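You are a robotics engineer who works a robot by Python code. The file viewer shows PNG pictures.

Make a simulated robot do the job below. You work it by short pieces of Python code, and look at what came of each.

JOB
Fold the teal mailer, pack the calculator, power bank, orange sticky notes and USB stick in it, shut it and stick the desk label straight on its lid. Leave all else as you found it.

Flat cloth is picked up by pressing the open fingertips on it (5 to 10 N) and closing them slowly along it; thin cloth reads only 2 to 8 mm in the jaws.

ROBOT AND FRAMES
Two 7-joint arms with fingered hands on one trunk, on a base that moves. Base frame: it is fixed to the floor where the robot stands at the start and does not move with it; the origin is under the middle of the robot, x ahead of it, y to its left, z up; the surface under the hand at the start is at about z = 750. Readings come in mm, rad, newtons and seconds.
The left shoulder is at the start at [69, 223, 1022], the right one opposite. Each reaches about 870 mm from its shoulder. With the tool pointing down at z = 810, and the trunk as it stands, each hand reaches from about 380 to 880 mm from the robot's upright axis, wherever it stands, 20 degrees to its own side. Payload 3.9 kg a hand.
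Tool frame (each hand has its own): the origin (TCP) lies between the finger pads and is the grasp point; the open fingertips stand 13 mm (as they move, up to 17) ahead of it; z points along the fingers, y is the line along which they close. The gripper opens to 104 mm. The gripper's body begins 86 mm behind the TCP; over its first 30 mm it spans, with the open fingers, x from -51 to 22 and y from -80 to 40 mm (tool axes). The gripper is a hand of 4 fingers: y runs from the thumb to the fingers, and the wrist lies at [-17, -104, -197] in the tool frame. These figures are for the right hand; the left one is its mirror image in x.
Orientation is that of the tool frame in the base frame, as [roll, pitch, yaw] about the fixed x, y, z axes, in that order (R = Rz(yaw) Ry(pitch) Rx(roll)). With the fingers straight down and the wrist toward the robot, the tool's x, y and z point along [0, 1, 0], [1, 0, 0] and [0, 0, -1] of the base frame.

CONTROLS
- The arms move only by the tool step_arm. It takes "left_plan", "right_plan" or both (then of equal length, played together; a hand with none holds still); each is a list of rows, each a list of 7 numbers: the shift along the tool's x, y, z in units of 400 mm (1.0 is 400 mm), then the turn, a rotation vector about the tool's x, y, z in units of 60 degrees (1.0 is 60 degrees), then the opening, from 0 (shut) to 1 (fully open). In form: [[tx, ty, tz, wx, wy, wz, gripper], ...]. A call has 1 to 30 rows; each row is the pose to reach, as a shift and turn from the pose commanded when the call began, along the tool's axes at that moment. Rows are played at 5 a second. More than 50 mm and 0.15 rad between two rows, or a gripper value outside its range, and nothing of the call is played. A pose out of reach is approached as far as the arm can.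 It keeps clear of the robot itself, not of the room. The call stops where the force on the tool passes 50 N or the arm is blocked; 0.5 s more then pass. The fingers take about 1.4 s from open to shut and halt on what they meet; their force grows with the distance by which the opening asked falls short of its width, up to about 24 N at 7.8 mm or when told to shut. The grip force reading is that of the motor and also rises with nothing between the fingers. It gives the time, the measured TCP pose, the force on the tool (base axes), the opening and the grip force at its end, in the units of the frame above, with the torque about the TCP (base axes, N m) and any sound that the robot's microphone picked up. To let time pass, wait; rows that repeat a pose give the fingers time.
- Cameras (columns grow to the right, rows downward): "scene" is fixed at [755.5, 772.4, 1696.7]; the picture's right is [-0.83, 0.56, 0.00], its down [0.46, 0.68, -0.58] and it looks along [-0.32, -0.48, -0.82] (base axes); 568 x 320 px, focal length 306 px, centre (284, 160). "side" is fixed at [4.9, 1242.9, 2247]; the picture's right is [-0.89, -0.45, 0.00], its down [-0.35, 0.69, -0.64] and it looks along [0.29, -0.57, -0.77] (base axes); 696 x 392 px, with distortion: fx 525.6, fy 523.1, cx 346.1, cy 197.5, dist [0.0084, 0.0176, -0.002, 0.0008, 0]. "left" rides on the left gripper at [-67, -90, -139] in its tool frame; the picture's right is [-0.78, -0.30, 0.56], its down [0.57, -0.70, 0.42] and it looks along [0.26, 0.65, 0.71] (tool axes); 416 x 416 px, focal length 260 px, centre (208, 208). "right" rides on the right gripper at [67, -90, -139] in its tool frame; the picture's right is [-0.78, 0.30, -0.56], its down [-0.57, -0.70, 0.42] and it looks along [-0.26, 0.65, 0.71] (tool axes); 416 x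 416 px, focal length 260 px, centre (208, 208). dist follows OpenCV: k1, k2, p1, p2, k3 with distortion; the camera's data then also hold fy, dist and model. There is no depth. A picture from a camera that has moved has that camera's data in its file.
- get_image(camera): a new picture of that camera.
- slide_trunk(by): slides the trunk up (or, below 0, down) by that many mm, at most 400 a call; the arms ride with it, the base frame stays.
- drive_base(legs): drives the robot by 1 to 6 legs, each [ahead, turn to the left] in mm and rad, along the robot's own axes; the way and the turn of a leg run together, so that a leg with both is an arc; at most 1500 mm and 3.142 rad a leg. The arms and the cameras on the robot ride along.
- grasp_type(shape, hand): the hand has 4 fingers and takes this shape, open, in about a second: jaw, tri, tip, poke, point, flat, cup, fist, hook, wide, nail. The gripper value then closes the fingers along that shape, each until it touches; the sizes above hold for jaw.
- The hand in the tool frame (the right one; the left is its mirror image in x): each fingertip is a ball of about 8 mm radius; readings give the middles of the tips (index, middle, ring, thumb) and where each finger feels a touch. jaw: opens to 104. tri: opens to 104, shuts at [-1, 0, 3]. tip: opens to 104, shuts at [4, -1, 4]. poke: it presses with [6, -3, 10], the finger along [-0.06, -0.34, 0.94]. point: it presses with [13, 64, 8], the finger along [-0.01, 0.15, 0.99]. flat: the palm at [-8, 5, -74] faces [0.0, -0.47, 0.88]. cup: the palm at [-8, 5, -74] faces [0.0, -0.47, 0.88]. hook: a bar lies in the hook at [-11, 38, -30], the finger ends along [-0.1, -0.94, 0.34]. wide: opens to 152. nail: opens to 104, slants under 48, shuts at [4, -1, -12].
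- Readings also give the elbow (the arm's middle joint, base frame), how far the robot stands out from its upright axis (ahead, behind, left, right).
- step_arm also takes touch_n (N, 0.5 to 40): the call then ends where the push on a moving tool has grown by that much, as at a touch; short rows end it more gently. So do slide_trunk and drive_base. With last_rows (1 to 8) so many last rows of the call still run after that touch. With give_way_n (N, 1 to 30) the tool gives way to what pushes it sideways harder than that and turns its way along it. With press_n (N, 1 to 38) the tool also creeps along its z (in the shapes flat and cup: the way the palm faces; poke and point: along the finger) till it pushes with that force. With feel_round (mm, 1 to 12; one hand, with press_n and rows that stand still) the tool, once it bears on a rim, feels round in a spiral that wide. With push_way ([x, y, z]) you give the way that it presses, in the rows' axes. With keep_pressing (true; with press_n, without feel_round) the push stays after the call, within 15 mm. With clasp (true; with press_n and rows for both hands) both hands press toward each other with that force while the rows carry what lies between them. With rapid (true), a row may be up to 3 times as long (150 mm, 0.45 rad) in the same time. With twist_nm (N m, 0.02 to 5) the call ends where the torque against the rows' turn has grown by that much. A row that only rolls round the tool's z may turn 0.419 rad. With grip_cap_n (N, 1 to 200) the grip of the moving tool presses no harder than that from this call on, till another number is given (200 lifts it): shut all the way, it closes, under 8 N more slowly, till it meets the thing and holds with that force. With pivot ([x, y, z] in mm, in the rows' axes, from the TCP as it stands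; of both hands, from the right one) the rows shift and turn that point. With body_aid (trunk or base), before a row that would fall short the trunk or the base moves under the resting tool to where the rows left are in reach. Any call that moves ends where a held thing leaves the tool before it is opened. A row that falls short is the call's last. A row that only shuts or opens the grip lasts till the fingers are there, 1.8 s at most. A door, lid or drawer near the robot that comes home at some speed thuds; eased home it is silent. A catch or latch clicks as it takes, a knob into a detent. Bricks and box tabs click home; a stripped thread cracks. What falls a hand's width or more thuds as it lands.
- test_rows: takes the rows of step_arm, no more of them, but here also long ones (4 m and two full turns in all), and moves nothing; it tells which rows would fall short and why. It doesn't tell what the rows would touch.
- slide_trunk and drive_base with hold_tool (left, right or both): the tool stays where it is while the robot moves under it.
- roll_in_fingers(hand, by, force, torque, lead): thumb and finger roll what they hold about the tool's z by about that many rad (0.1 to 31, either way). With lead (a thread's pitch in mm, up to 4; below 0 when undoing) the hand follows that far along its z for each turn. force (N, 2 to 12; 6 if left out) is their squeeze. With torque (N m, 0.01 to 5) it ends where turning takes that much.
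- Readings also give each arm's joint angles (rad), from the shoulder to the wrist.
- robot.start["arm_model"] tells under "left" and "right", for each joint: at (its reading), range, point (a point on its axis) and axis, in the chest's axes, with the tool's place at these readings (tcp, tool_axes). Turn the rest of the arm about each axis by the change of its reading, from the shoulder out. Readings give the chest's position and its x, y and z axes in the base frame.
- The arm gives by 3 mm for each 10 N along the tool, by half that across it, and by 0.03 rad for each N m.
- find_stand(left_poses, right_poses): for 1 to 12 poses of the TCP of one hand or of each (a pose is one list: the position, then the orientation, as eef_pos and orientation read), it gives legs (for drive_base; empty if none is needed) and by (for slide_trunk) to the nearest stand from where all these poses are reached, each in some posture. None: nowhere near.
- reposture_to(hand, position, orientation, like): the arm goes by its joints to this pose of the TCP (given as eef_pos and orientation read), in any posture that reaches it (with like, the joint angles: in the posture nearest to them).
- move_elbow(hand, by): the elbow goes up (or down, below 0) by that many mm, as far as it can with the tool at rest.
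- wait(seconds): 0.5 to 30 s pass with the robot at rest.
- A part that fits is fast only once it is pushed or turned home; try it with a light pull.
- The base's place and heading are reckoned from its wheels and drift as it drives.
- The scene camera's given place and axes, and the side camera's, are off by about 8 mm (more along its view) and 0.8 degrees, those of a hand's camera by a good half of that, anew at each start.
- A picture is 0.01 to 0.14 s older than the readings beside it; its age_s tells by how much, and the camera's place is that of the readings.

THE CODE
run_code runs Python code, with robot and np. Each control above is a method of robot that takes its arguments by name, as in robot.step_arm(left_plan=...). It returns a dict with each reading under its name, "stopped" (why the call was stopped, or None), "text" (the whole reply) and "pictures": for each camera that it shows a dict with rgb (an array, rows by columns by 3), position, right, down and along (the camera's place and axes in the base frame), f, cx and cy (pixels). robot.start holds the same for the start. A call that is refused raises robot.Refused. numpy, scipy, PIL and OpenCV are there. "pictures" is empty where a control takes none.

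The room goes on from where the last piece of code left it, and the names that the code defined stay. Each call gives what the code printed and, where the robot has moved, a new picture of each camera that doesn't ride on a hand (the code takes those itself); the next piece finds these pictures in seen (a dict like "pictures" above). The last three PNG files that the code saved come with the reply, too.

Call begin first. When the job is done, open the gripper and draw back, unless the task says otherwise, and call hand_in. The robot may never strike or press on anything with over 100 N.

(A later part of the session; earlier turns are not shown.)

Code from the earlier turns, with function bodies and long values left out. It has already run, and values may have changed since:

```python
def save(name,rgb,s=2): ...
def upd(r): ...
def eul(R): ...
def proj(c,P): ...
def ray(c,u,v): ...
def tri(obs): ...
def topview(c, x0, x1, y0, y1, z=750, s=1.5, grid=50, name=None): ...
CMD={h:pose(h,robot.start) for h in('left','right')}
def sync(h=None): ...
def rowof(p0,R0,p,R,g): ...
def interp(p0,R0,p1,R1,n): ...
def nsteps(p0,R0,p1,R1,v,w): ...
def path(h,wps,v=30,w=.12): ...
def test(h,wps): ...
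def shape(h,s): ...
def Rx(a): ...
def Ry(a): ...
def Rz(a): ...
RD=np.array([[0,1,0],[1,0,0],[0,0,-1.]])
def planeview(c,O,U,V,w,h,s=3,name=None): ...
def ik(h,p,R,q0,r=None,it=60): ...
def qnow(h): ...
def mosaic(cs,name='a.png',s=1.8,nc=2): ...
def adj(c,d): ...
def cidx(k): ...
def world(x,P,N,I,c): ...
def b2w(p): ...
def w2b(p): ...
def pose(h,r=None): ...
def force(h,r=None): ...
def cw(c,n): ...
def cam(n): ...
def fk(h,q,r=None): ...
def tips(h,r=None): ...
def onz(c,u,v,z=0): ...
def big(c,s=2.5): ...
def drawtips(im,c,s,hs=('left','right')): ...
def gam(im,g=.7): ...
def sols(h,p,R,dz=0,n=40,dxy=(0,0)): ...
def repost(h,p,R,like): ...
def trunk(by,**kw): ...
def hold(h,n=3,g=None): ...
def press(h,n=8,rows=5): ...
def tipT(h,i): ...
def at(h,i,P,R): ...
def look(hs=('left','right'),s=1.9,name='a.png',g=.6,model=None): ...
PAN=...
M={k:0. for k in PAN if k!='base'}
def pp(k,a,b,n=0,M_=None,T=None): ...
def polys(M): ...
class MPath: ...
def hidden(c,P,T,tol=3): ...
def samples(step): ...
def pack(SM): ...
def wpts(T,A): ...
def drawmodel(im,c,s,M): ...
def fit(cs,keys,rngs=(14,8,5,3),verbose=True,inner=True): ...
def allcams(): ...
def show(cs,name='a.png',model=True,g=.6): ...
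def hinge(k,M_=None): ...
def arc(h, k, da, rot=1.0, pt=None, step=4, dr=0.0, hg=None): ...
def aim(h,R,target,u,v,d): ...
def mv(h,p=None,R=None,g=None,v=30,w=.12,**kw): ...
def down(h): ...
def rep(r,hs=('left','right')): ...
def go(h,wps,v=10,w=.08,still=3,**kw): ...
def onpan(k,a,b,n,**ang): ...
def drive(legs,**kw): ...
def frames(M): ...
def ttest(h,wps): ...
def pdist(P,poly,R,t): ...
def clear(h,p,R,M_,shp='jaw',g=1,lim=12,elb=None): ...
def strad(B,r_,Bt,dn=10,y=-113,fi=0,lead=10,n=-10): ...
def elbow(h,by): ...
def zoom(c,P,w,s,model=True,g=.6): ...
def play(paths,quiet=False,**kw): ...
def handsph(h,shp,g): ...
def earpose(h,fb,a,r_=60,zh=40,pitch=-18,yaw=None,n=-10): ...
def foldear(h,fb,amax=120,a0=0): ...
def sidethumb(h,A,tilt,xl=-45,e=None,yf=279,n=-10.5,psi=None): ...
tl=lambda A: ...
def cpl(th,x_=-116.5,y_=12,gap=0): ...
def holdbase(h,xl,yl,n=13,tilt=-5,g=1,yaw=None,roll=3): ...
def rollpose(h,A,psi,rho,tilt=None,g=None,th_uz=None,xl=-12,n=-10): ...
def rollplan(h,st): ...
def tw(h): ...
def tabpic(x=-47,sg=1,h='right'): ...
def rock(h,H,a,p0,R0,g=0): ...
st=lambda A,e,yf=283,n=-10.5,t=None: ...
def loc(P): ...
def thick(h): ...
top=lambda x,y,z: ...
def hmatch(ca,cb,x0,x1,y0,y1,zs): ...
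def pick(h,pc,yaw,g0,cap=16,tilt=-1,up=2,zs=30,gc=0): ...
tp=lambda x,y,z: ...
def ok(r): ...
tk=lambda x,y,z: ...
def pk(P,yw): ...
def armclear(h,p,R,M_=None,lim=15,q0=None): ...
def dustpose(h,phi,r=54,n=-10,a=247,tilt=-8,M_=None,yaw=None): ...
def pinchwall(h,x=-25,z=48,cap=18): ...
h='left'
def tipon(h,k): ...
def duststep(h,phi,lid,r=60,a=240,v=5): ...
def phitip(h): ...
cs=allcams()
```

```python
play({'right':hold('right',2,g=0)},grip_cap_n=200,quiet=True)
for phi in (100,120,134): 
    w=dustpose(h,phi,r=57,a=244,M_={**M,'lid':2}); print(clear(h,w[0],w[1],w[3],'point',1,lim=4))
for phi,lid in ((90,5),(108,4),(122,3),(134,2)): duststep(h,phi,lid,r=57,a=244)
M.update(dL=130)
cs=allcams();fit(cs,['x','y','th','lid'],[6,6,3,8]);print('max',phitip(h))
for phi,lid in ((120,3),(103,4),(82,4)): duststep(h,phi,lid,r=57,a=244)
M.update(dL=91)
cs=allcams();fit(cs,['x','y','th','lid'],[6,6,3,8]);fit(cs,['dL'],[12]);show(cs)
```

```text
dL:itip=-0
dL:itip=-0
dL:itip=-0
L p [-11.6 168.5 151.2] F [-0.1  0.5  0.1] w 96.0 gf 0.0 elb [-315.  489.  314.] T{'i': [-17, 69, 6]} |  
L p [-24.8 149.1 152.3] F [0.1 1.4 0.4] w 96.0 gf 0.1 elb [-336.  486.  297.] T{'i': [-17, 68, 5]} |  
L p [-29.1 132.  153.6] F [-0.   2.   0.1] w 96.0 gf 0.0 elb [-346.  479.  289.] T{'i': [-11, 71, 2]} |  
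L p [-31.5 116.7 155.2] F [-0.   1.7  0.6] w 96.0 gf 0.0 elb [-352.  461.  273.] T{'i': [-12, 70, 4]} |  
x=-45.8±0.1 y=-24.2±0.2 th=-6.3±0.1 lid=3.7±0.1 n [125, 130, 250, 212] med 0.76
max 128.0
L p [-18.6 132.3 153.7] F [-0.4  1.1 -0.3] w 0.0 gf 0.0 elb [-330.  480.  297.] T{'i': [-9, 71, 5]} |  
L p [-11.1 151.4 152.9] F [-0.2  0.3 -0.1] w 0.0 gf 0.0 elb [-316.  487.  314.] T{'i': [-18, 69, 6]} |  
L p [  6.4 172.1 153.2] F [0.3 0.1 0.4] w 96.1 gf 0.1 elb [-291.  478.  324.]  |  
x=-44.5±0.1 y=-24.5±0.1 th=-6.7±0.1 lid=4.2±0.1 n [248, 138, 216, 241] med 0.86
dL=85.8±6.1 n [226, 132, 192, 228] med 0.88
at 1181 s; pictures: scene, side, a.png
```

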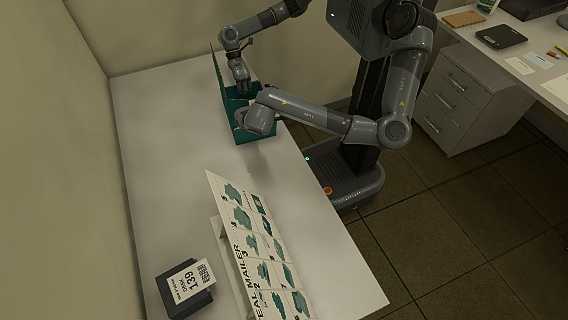

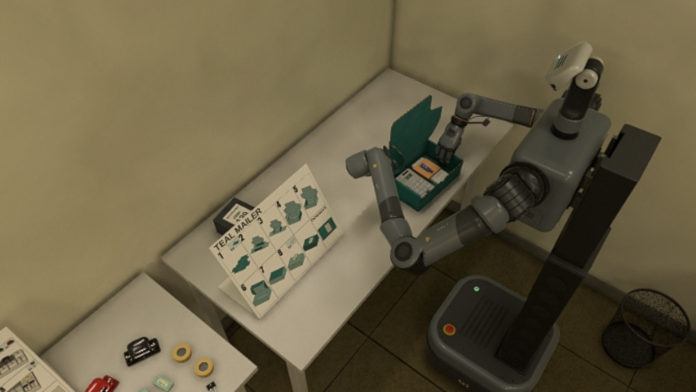

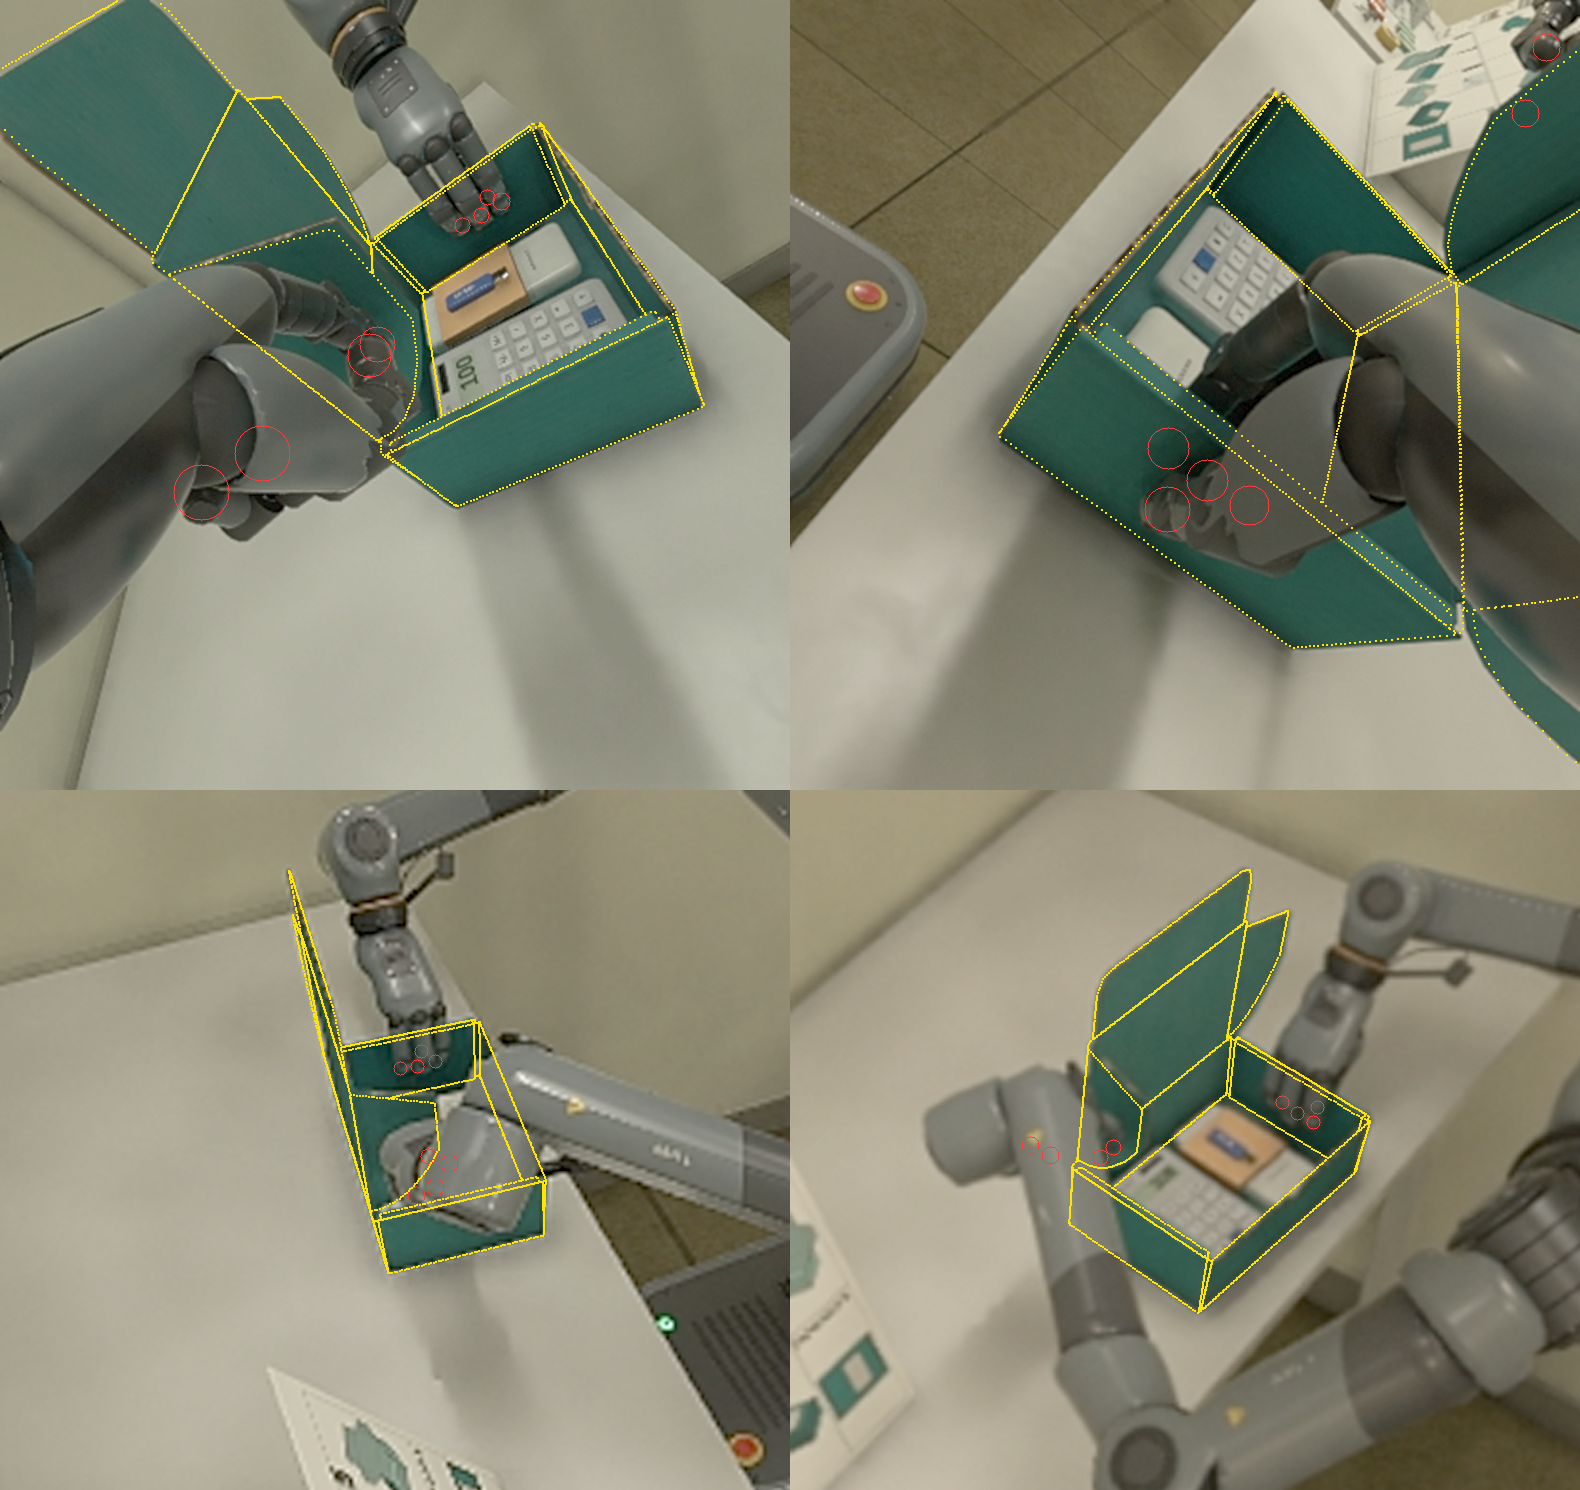

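```python
def angfrom(c,k,pt,uv,rng=(40,140)):
    ph=np.arange(*rng,.5);e=[np.linalg.norm(proj(c,pp(k,*pt,0,M_={**M,k:p_}))[0]-np.array(uv)) for p_ in ph]
    return ph[np.argmin(e)],round(min(e),1)
M['dL']=angfrom(cs[0],'dL',(291,186.3),(340/1.9,218/1.9))[0];print(M['dL'])
p,R=CMD['left']
ok(go('left',[(p+[-10,25,0],R,None),(np.array([-70,230,190.]),Rz(-90)@RD,None)],v=15)); shape('left','jaw')
def slide(h,x,y,th):
    sync(h);p,R=CMD[h]; l=loc(p); Rl=Rz(-M['th'])@R;W=[]
    for s in np.linspace(0,1,5)[1:]:
        a,b,t=(1-s)*np.array([M['x'],M['y'],M['th']])+s*np.array([x,y,th]); W.append((np.array([a,b,0])+Rz(t)@l,Rz(t)@Rl,0))
    r=go(h,W,v=5,still=3); M.update(x=x,y=y,th=th)
def unpinch(h,out=60):
    sg=1 if h=='left' else -1
    play({h:hold(h,4,g=.35)},grip_cap_n=200,quiet=True);sync(h);p,R=CMD[h]
    ok(go(h,[(p+[0,0,70],R,.35),(p+[-15,sg*out,125],R,.35)],v=15))
slide('right',-55,-5,2)
unpinch('right',100)
cs=allcams();fit(cs,['x','y','th','lid'],[8,8,6,6]);fit(cs,['x','y','th','lid','B','F'],[3,3,2,3,3,3]);show(cs)
```

```text
92.5
L p [-68.2 231.9 189.9] F [-0.2  0.3  0.1] w 96.1 gf 0.0 elb [-342.  535.  362.]  |  
R p [ -73.1 -128.9   51. ] F [-0.4 -1.3  1. ] w 4.0 gf 23.6 elb [-373. -322.  267.] T{'i': [8, 7, 4], 'm': [-10, 5, 3], 'r': [-29, 0, 0], 't': [-1, -4, 4]} |  
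R p [ -87.4 -228.9  176.3] F [-0.4 -0.1 -0.1] w 36.1 gf 0.0 elb [-391. -380.  314.]  |  
x=-43.9±0.1 y=-6.4±0.1 th=-3.3±0.1 lid=5.2±0.1 n [190, 147, 292, 156] med 0.85
x=-44.1±0.2 y=-6.7±0.2 th=-3.1±0.1 lid=-0.3±0.5 B=90.8±0.4 F=86.6±0.4 n [140, 86, 274, 175] med 0.79
at 1191 s; pictures: scene, side, a.png
```

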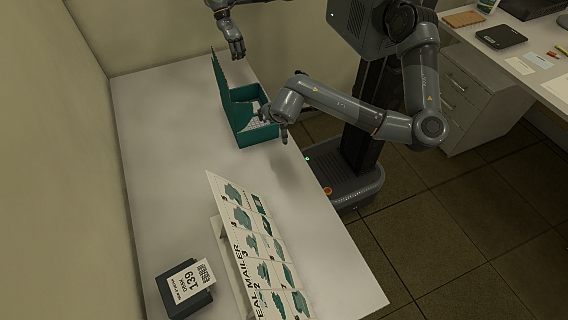

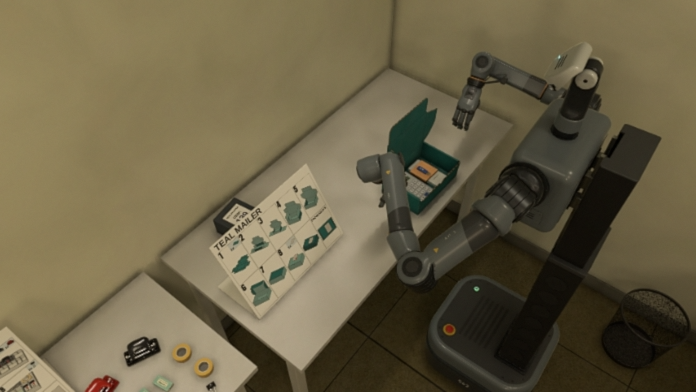

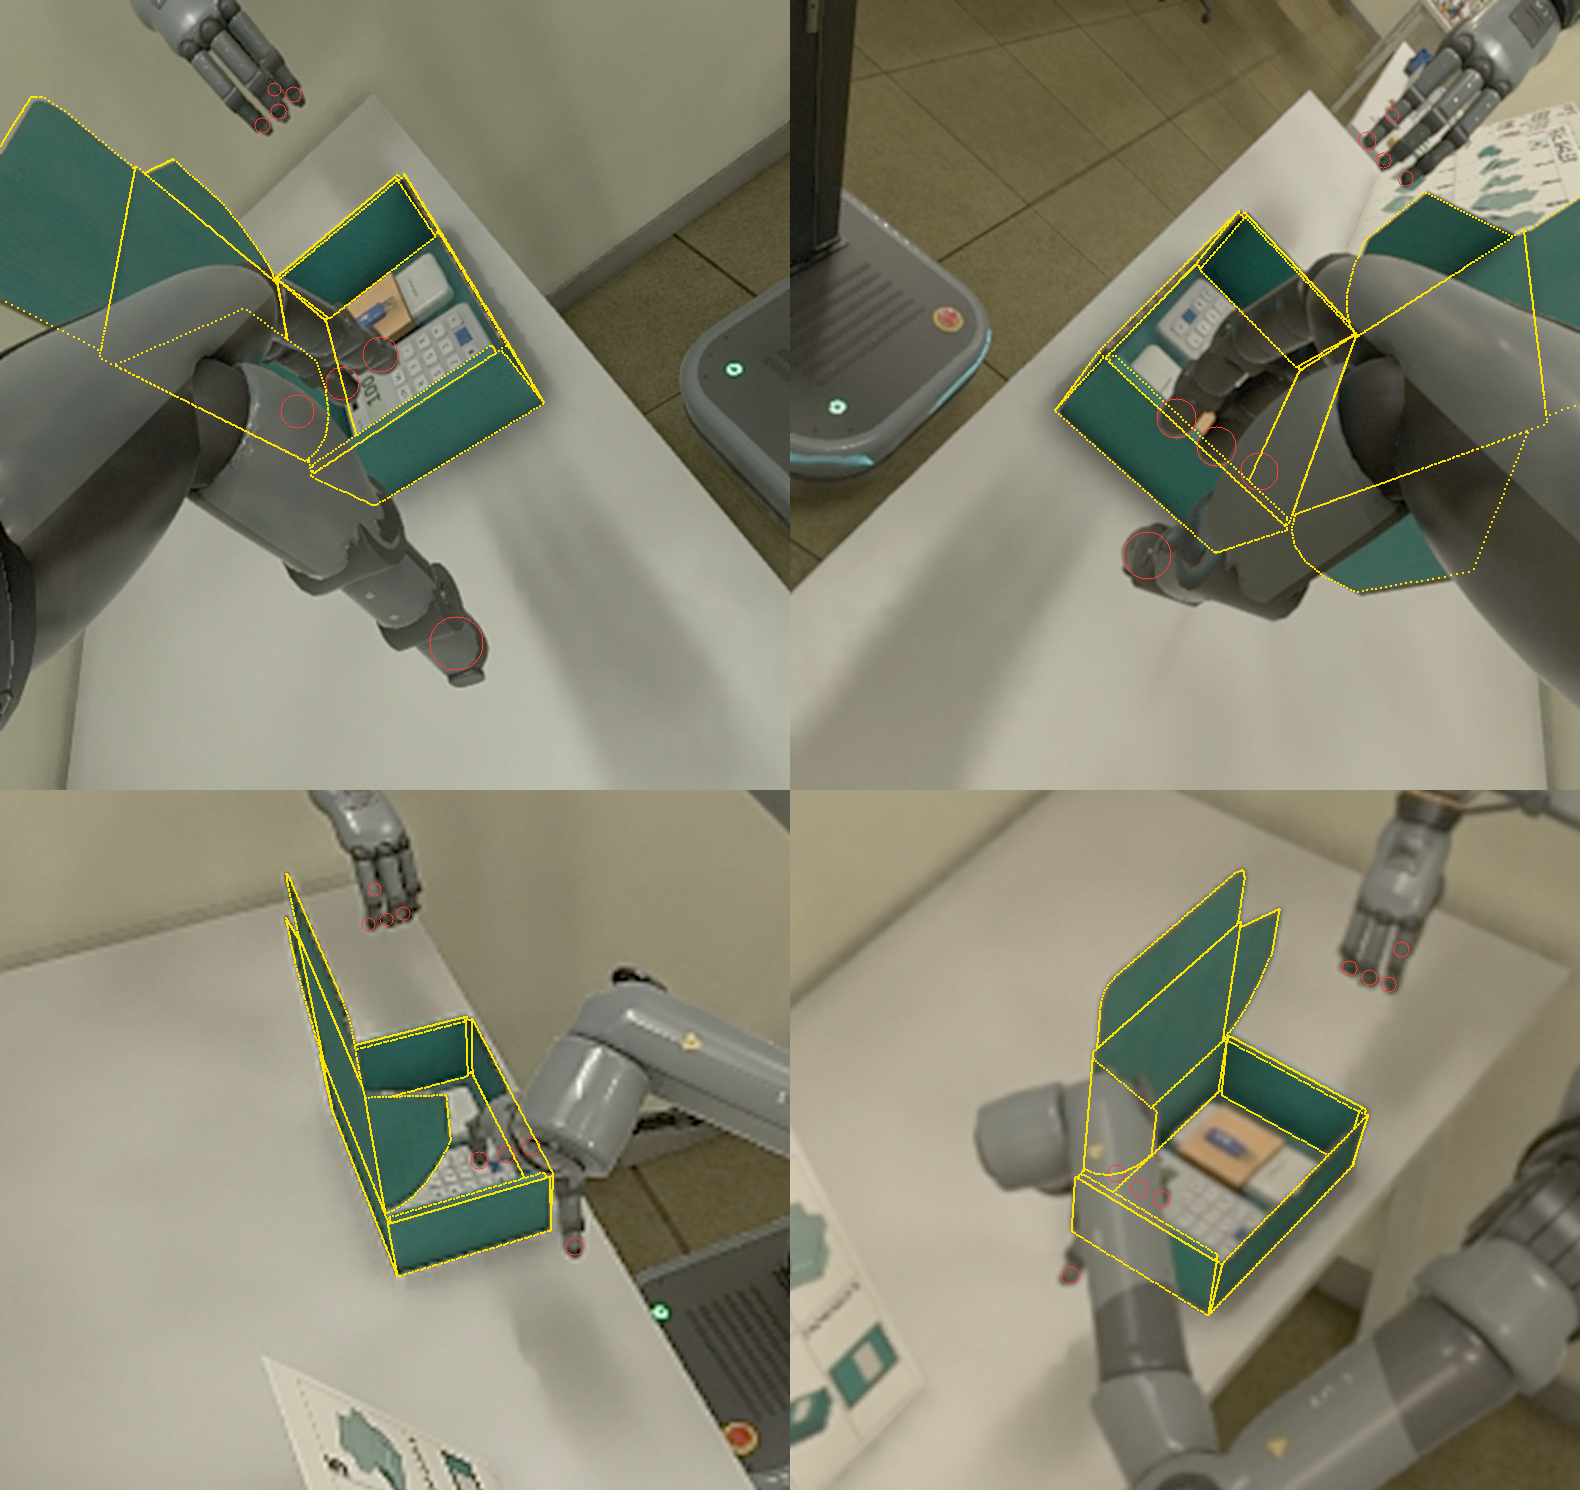

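```python
Rf=Rz(M['th'])@RD
pf=pp('F',-82-48,25,0); print(loc(pf))
WF=[(np.array([-110,160,170.]),Rz(-50)@RD,.35),(np.array([pf[0],pf[1]+10,140]),Rf,.32),(pf+[0,0,75],Rf,.32),(pf,Rf,.32)]
t=ttest('left',[w[:2] for w in WF]);print(t,[clear('left',w[0],w[1],M,'jaw',.32,lim=6) for w in WF])
h='right'
for phi in (0,45,90,134):
    w=dustpose(h,phi,r=60,a=242); print(phi,w[0].round(0),(w[0]+w[1]@np.array([-17,-104,-197])).round(0),clear(h,w[0],w[1],w[3],'point',1,lim=4),armclear(h,w[0],w[1],w[3]))
w0=dustpose(h,0,n=-24,r=60,a=242)
AP=[(np.array([-50,-270,220.]),w0[1],None),(w0[0]+[0,-50,70],w0[1],None),(w0[0]+[0,0,60],w0[1],None),w0[:3]]
print(set(clear(h,q[0],q[1],M,'point',1,lim=8) for q in path(h,AP,15,.1)),[(w[0]+w[1]@np.array([-17,-104,-197])).round(0) for w in AP])
t2=ttest(h,[w[:2] for w in AP]+[dustpose(h,p_)[:2] for p_ in (0,60,90,134)]);print(t2)
```

```text
[-84.87  25.    49.41]
every row is in reach ['', '', '', '']
0 [  57. -249.  152.] [  89. -376.  332.] dR:itip=-0 dR:idip=1 
45 [   4. -238.  151.] [  19. -368.  332.] dR:itip=-0 
90 [ -38. -198.  151.] [ -63. -327.  332.] dR:itip=-0 
134 [ -54. -144.  151.] [-133. -249.  332.] dR:itip=-0 
{''} [array([ -18., -397.,  401.]), array([ 103., -427.,  402.]), array([ 103., -377.,  392.]), array([ 103., -377.,  332.])]
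every row is in reach
at 1191 s; pictures: scene, side
```

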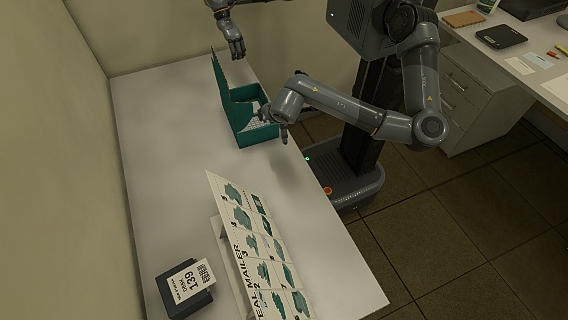

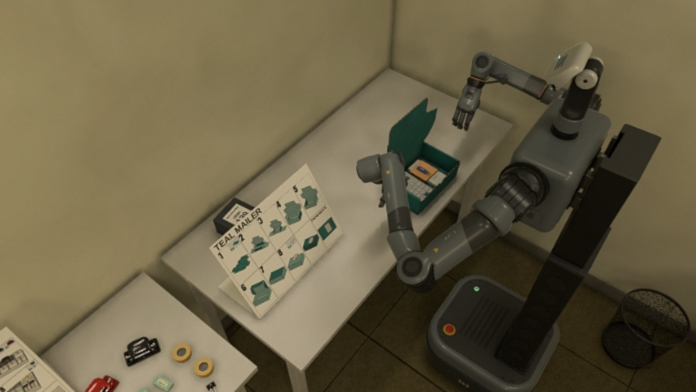

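```python
drive([[-40,0]],hold_tool='both'); sync('left');sync('right')
t=ttest('left',[w[:2] for w in WF]); assert t.startswith('every'),t
ok(go('left',WF,v=14,still=2)); r=play({'left':hold('left',6,g=0)},grip_cap_n=22); sync('left'); print(tw('left'))
AP[1]=(w0[0]+[0,-35,70],w0[1],None)
t2=ttest(h,[w[:2] for w in AP]+[dustpose(h,p_)[:2] for p_ in (0,60,90,134)]); assert t2.startswith('every'),t2
ok(go(h,[AP[0][:2]+(1,)],v=20)); shape(h,'point')
ok(go(h,AP[1:],v=15))
for phi,lid in ((0,0),(8,7),(18,12),(30,14),(45,14)): duststep(h,phi,lid,r=60,a=241)
M.update(lid=12,dR=42)
cs=allcams();fit(cs,['x','y','th','lid'],[6,6,3,8]);M['dR']=phitip(h);print(M['dR'],tipon(h,'dR'));show(cs)
```

```text
L p [-70.  231.4 190.5] F [-0.2  0.5  0. ] w 99.8 gf 0.0 elb [-350.  519.  359.]  | R p [ -87.6 -228.5  176.1] F [ 0.3 -0.2  0.2] w 36.1 gf 0.0 elb [-394. -374.  314.]  |  
chest [-553.73   68.49  488.7 ]
L p [-125.2   23.7   49.7] F [-0.1  0.3 -0.2] w 34.4 gf 0.0 elb [-397.  344.  214.]  |  
L p [-124.9   23.7   49.5] F [ 0.8 -0.1  0.2] w 0.2 gf 21.8 elb [-396.  346.  216.] T{'i': [-7, 0, 5], 'm': [11, 1, 4], 'r': [30, 0, 1], 't': [0, -3, 2]} |  
[[-81.8, 18.5, 44.7], [-81.7, 37.3, 45.8], [-82.4, 56.4, 49.0], [-85.3, 26.3, 47.4]]
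R p [ -49.1 -269.2  217.5] F [0.2 0.2 0.2] w 102.4 gf 0.2 elb [-355. -379.  349.]  |  
R p [  70.5 -250.3  149.5] F [ 0.  -0.1  0.3] w 0.0 gf 0.1 elb [-213. -274.  404.]  |  
R p [  57.1 -248.   149.9] F [-0.2  0.4  0.2] w 0.0 gf 0.1 elb [-239. -297.  378.]  |  
R p [  37.2 -247.3  147.5] F [ 1.1 -0.3 -0.3] w 96.0 gf 0.1 elb [-271. -322.  361.] T{'i': [20, 66, -3]} |  
R p [  18.8 -246.3  144.8] F [ 1.8 -1.3  0.9] w 0.0 gf 0.1 elb [-294. -331.  344.] T{'i': [18, 68, 6]} |  
R p [   2.5 -243.3  141.8] F [ 2.  -0.3  0.7] w 0.0 gf 0.0 elb [-317. -344.  335.] T{'i': [18, 70, 6]} |  
R p [ -12.7 -237.3  136.8] F [ 2.  -0.7  0.9] w 95.9 gf 0.0 elb [-340. -350.  326.] T{'i': [18, 68, 6]} |  
x=-44.6±0.1 y=-7.1±0.1 th=-3.5±0.1 lid=10.4±0.1 n [68, 139, 286, 246] med 0.55
45.0 [ 234.8 -178.1  -10.7]
at 1215 s; pictures: scene, side, a.png
```

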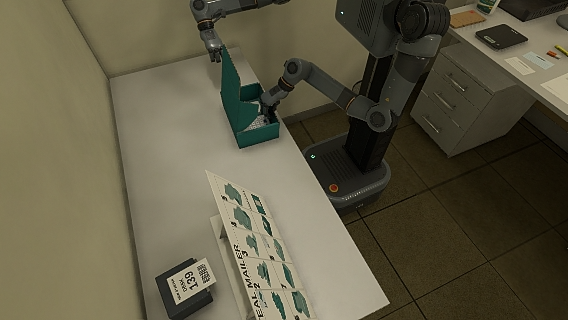

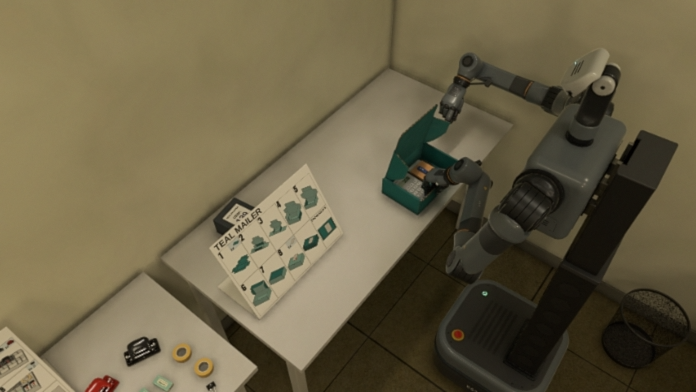

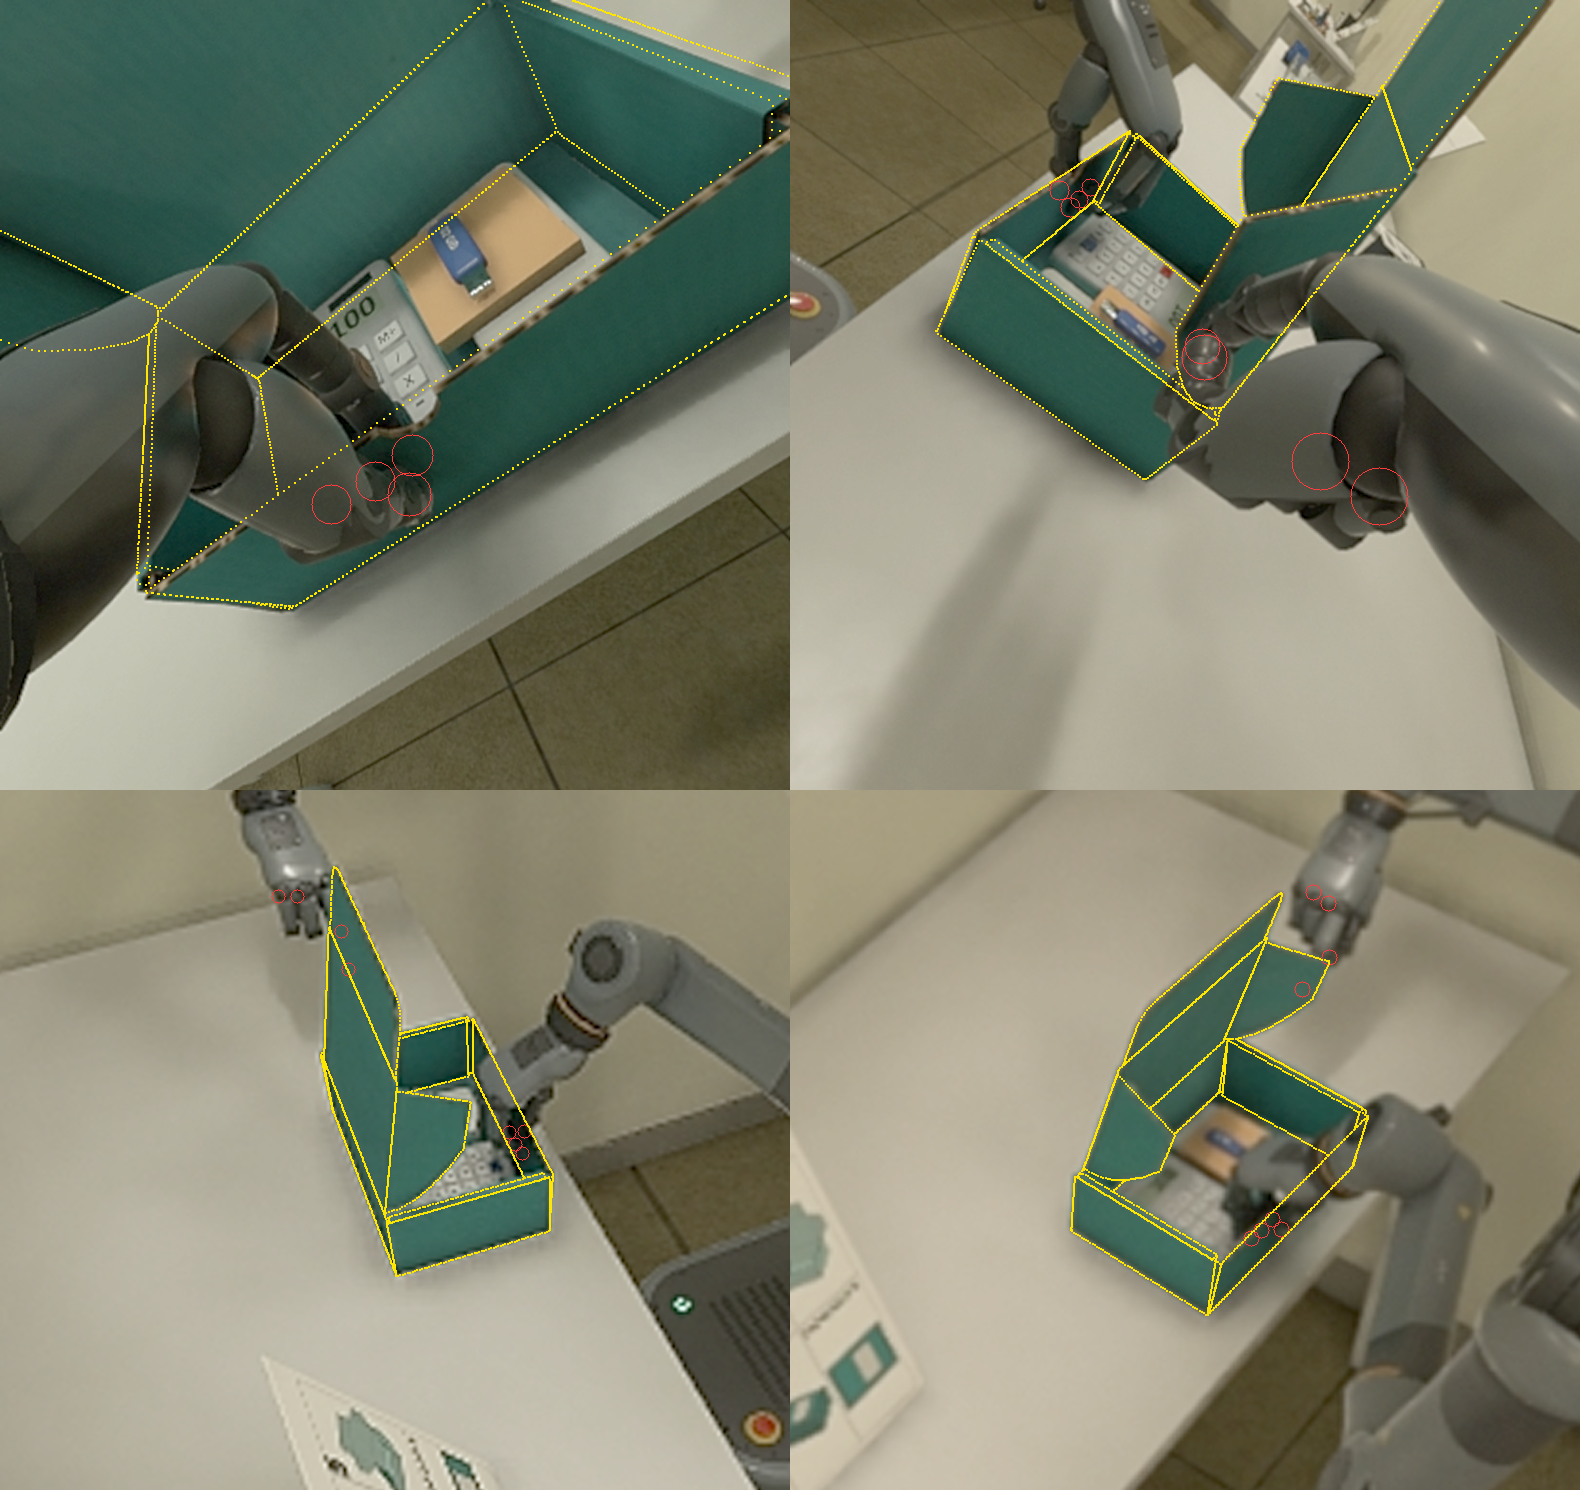

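```python
import inspect
print(M); print(PAN)
print(pose('left'),pose('right'),force('left'),force('right'))
```

```text
{'F': 86.57399206073738, 'B': 90.83534097147866, 'lid': 10.360469026248245, 'tuck': 0.0, 'eFL': 90, 'eBL': 90, 'oL': 90, 'sL': 85, 'iL': 95, 'dL': np.float64(92.5), 'eFR': 90, 'eBR': 90, 'oR': 90, 'sR': 90, 'iR': 90, 'dR': np.float64(45.0), 'x': -44.609631543827845, 'y': -7.061287623636909, 'th': -3.4966529087167286, 'pb': 0}
{'base': (None, None, None, [(-82, -126), (82, -126), (82, 126), (-82, 126)]), 'F': ('base', (-82, 0), (0, 1), [(-82, -123), (-162, -123), (-162, 123), (-82, 123)]), 'B': ('base', (82, 0), (0, -1), [(82, -123), (162.5, -123), (162.5, 123), (82, 123)]), 'lid': ('B', (163, 0), (0, -1), [(163, -115), (323, -115), (323, 115), (163, 115)]), 'tuck': ('lid', (323, 0), (0, -1), [(323, -109.5), (379, -109.5), (392, -104), (397, -92), (397, 92), (392, 104), (379, 109.5), (323, 109.5)]), 'eFL': ('F', (0, 123), (1, 0), [(-85, 123), (-85, 195), (-90, 199.5), (-145, 199.5), (-157, 175), (-160, 123)]), 'eBL': ('B', (0, 123), (1, 0), [(85, 123), (85, 195), (90, 199.5), (145, 199.5), (157, 175), (160, 123)]), 'oL': ('base', (0, 126), (1, 0), [(-82, 126), (82, 126), (82, 207), (-82, 207)]), 'sL': ('oL', (0, 207), (1, 0), [(-78.5, 207), (78.5, 207), (78.5, 214), (-78.5, 214)]), 'iL': ('sL', (0, 214), (1, 0), [(-78.5, 214), (78.5, 214), (75.2, 292.3), (-75.2, 292.3)]), 'dL': ('lid', (0, 115), (1, 0), [(166, 115), (168, 128), (176, 143), (190, 158), (210, 173), (234, 186.3), (291, 186.3), (315, 115)]), 'eFR': ('F', (0, -123), (-1, 0), [(-85, -123), (-85, -195), (-90, -199.5), (-145, -199.5), (-157, -175), (-160, -123)]), 'eBR': ('B', (0, -123), (-1, 0), [(85, -123), (85, -195), (90, -199.5), (145, -199.5), (157, -175), (160, -123)]), 'oR': ('base', (0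, -126), (-1, 0), [(-82, -126), (82, -126), (82, -207), (-82, -207)]), 'sR': ('oR', (0, -207), (-1, 0), [(-78.5, -207), (78.5, -207), (78.5, -214), (-78.5, -214)]), 'iR': ('sR', (0, -214), (-1, 0), [(-78.5, -214), (78.5, -214), (75.2, -292.3), (-75.2, -292.3)]), 'dR': ('lid', (0, -115), (-1, 0), [(166, -115), (168, -128), (176, -143), (190, -158), (210, -173), (234, -186.3), (291, -186.3), (315, -115)])}
(array([-125.71,   24.37,   47.8 ]), array([[ 0.05,  1.  , -0.  ],
       [ 1.  , -0.05,  0.  ],
       [ 0.  , -0.  , -1.  ]])) (array([ -12.74, -237.33,  136.8 ]), array([[-1.  ,  0.02,  0.  ],
       [ 0.02,  0.99,  0.14],
       [ 0.  ,  0.14, -0.99]])) [-1.24  1.31 -0.2 ] [ 1.82 -1.71 -0.5 ]
at 1215 s; pictures: none, as the robot has not moved
```

```python
h='right'
for phi,lid in ((58,10),(72,7),(85,4),(97,2),(110,0)):
    r=duststep(h,phi,lid,r=57,a=244); M['dR']=phi; M['lid']=lid
    print(phi,'phitip',phitip(h),force(h).round(1),force('left').round(1))
cs=allcams(); show(cs)
```

```text
R p [ -20.9 -226.9  141.2] F [ 1.4 -1.5 -0.5] w 0.0 gf 0.0 elb [-352. -355.  320.] T{'i': [18, 70, 5]} |  
58 phitip 58.0 [ 0.3 -1.5 -0.7] [-1.3  1.7 -0.6]
R p [ -30.8 -215.2  145.3] F [ 0.8 -1.3 -0.2] w 96.2 gf 0.1 elb [-380. -368.  312.] T{'i': [18, 70, 0]} |  
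72 phitip 70.5 [ 0.4 -1.2 -1. ] [-0.5  1.4  0.5]
R p [ -38.7 -203.5  146.6] F [ 0.1 -1.6  0.4] w 96.2 gf 0.1 elb [-400. -370.  306.] T{'i': [18, 68, 6]} |  
85 phitip 82.0 [ 0.4 -1.5 -0.1] [0.5 0.1 0.9]
R p [ -44.7 -190.9  148.5] F [-0.1 -1.6 -0.4] w 0.0 gf 0.1 elb [-414. -366.  300.] T{'i': [19, 68, 7]} |  
97 phitip 94.0 [-0.3 -1.1 -0.4] [ 0.2  0.3 -0.3]
R p [ -49.  -175.1  151. ] F [-0.1 -1.4 -0.3] w 0.0 gf 0.0 elb [-432. -370.  297.] T{'i': [18, 69, 6]} |  
110 phitip 108.5 [-1.  -1.3  0.2] [ 0.9  0.4 -0.1]
at 1222 s; pictures: scene, side, a.png
```

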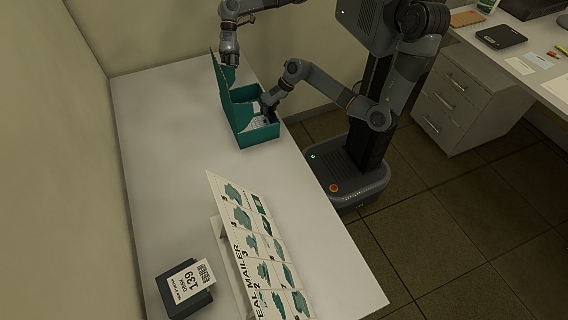

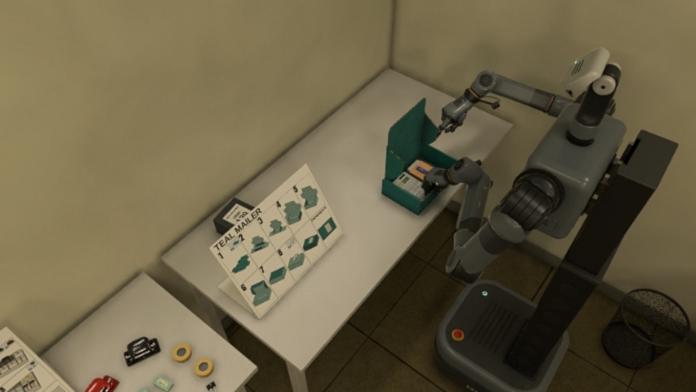

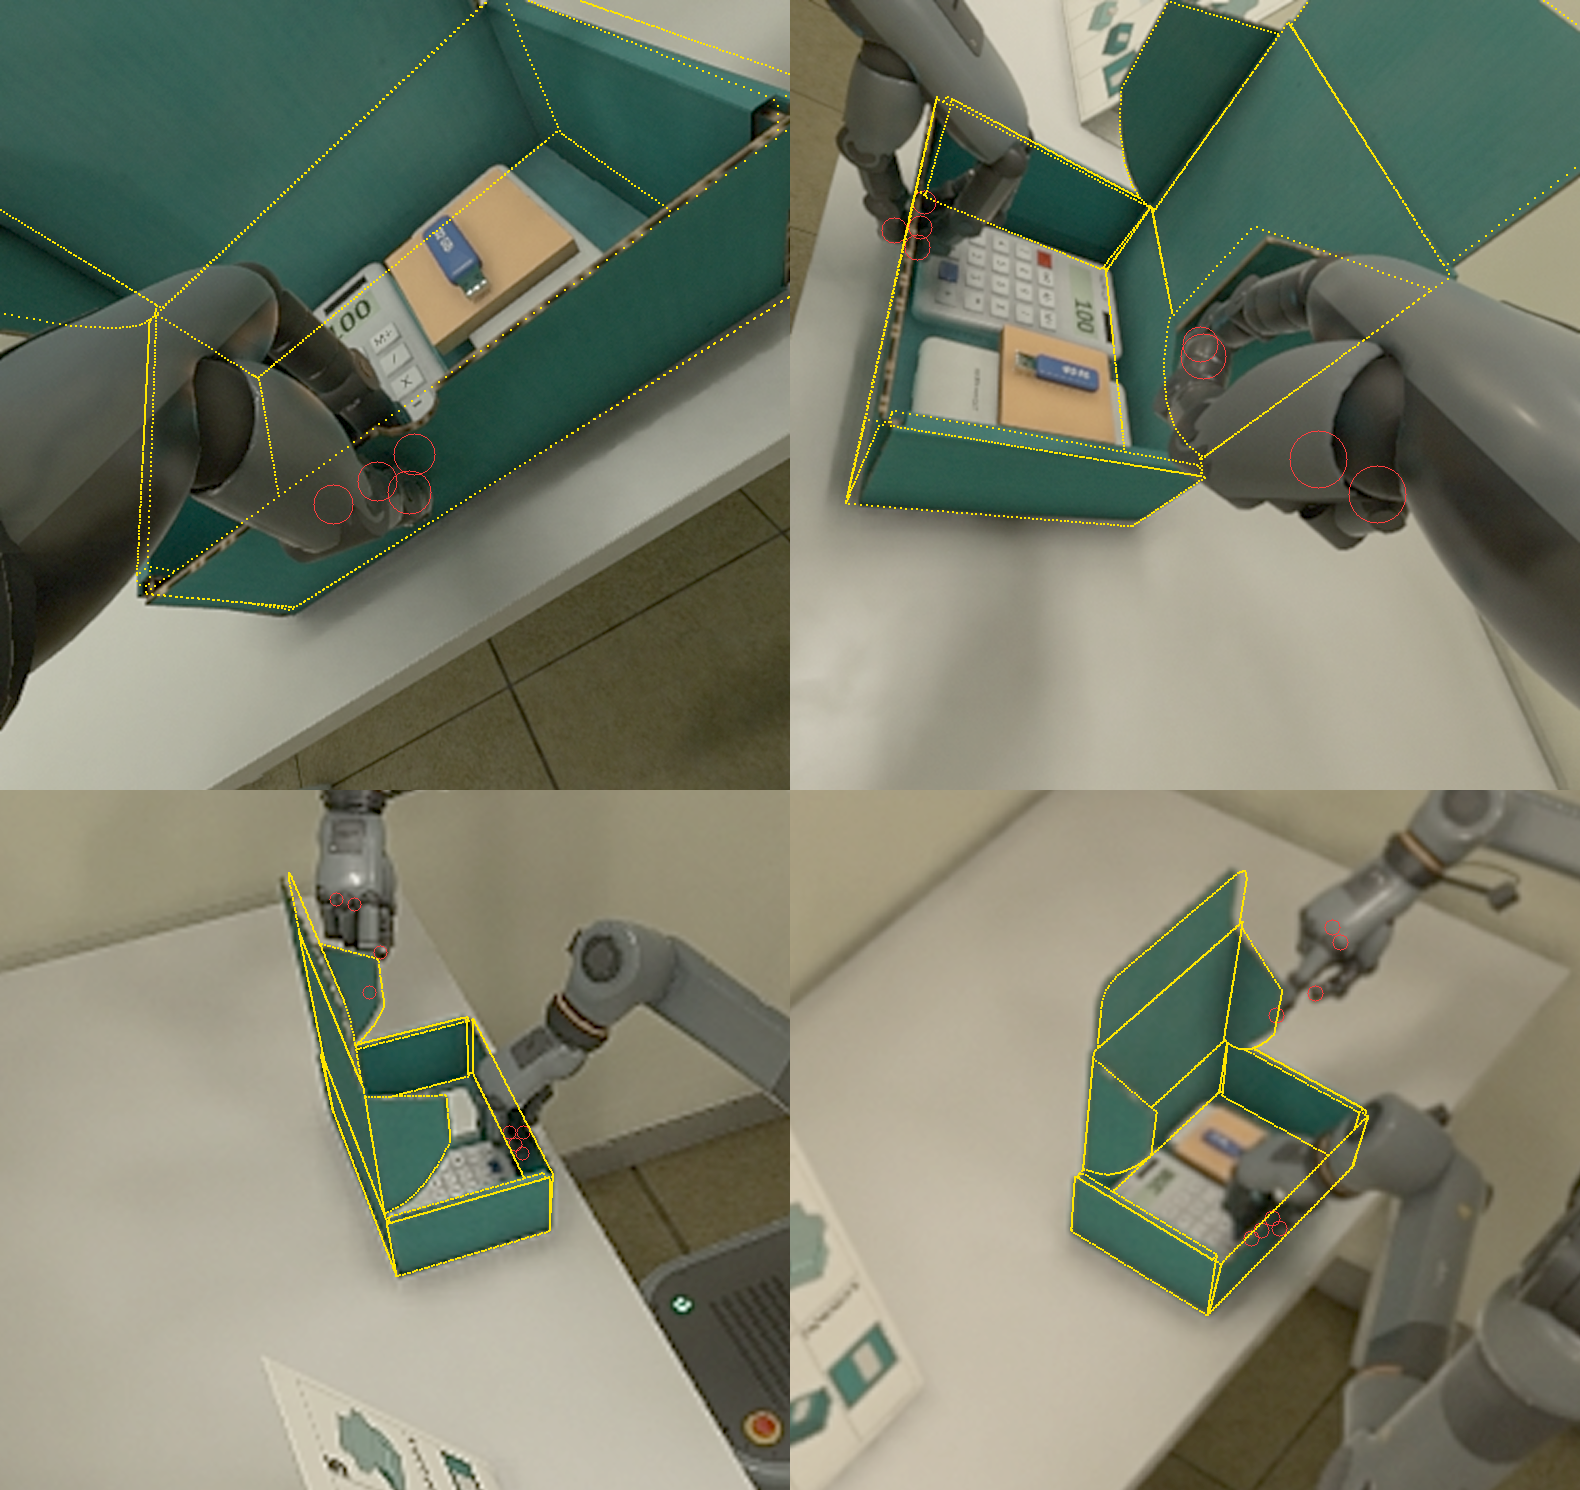

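```python
fit(cs,['lid'],[8]) if False else None
for phi,lid in ((122,-1),(131,-2)):
    r=duststep(h,phi,lid,r=57,a=244); M['dR']=phi; M['lid']=lid
    print(phi,'phitip',phitip(h),force(h).round(1),force('left').round(1))
cs=allcams(); 
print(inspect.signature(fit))
show(cs)
```

```text
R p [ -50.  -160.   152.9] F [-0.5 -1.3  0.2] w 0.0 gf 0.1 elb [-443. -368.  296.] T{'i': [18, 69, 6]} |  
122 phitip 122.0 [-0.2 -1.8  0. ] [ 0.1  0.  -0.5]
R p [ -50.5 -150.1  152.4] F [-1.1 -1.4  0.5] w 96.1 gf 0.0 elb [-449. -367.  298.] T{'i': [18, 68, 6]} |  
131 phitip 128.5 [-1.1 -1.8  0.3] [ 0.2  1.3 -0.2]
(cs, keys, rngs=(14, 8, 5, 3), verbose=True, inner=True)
at 1225 s; pictures: scene, side, a.png
```

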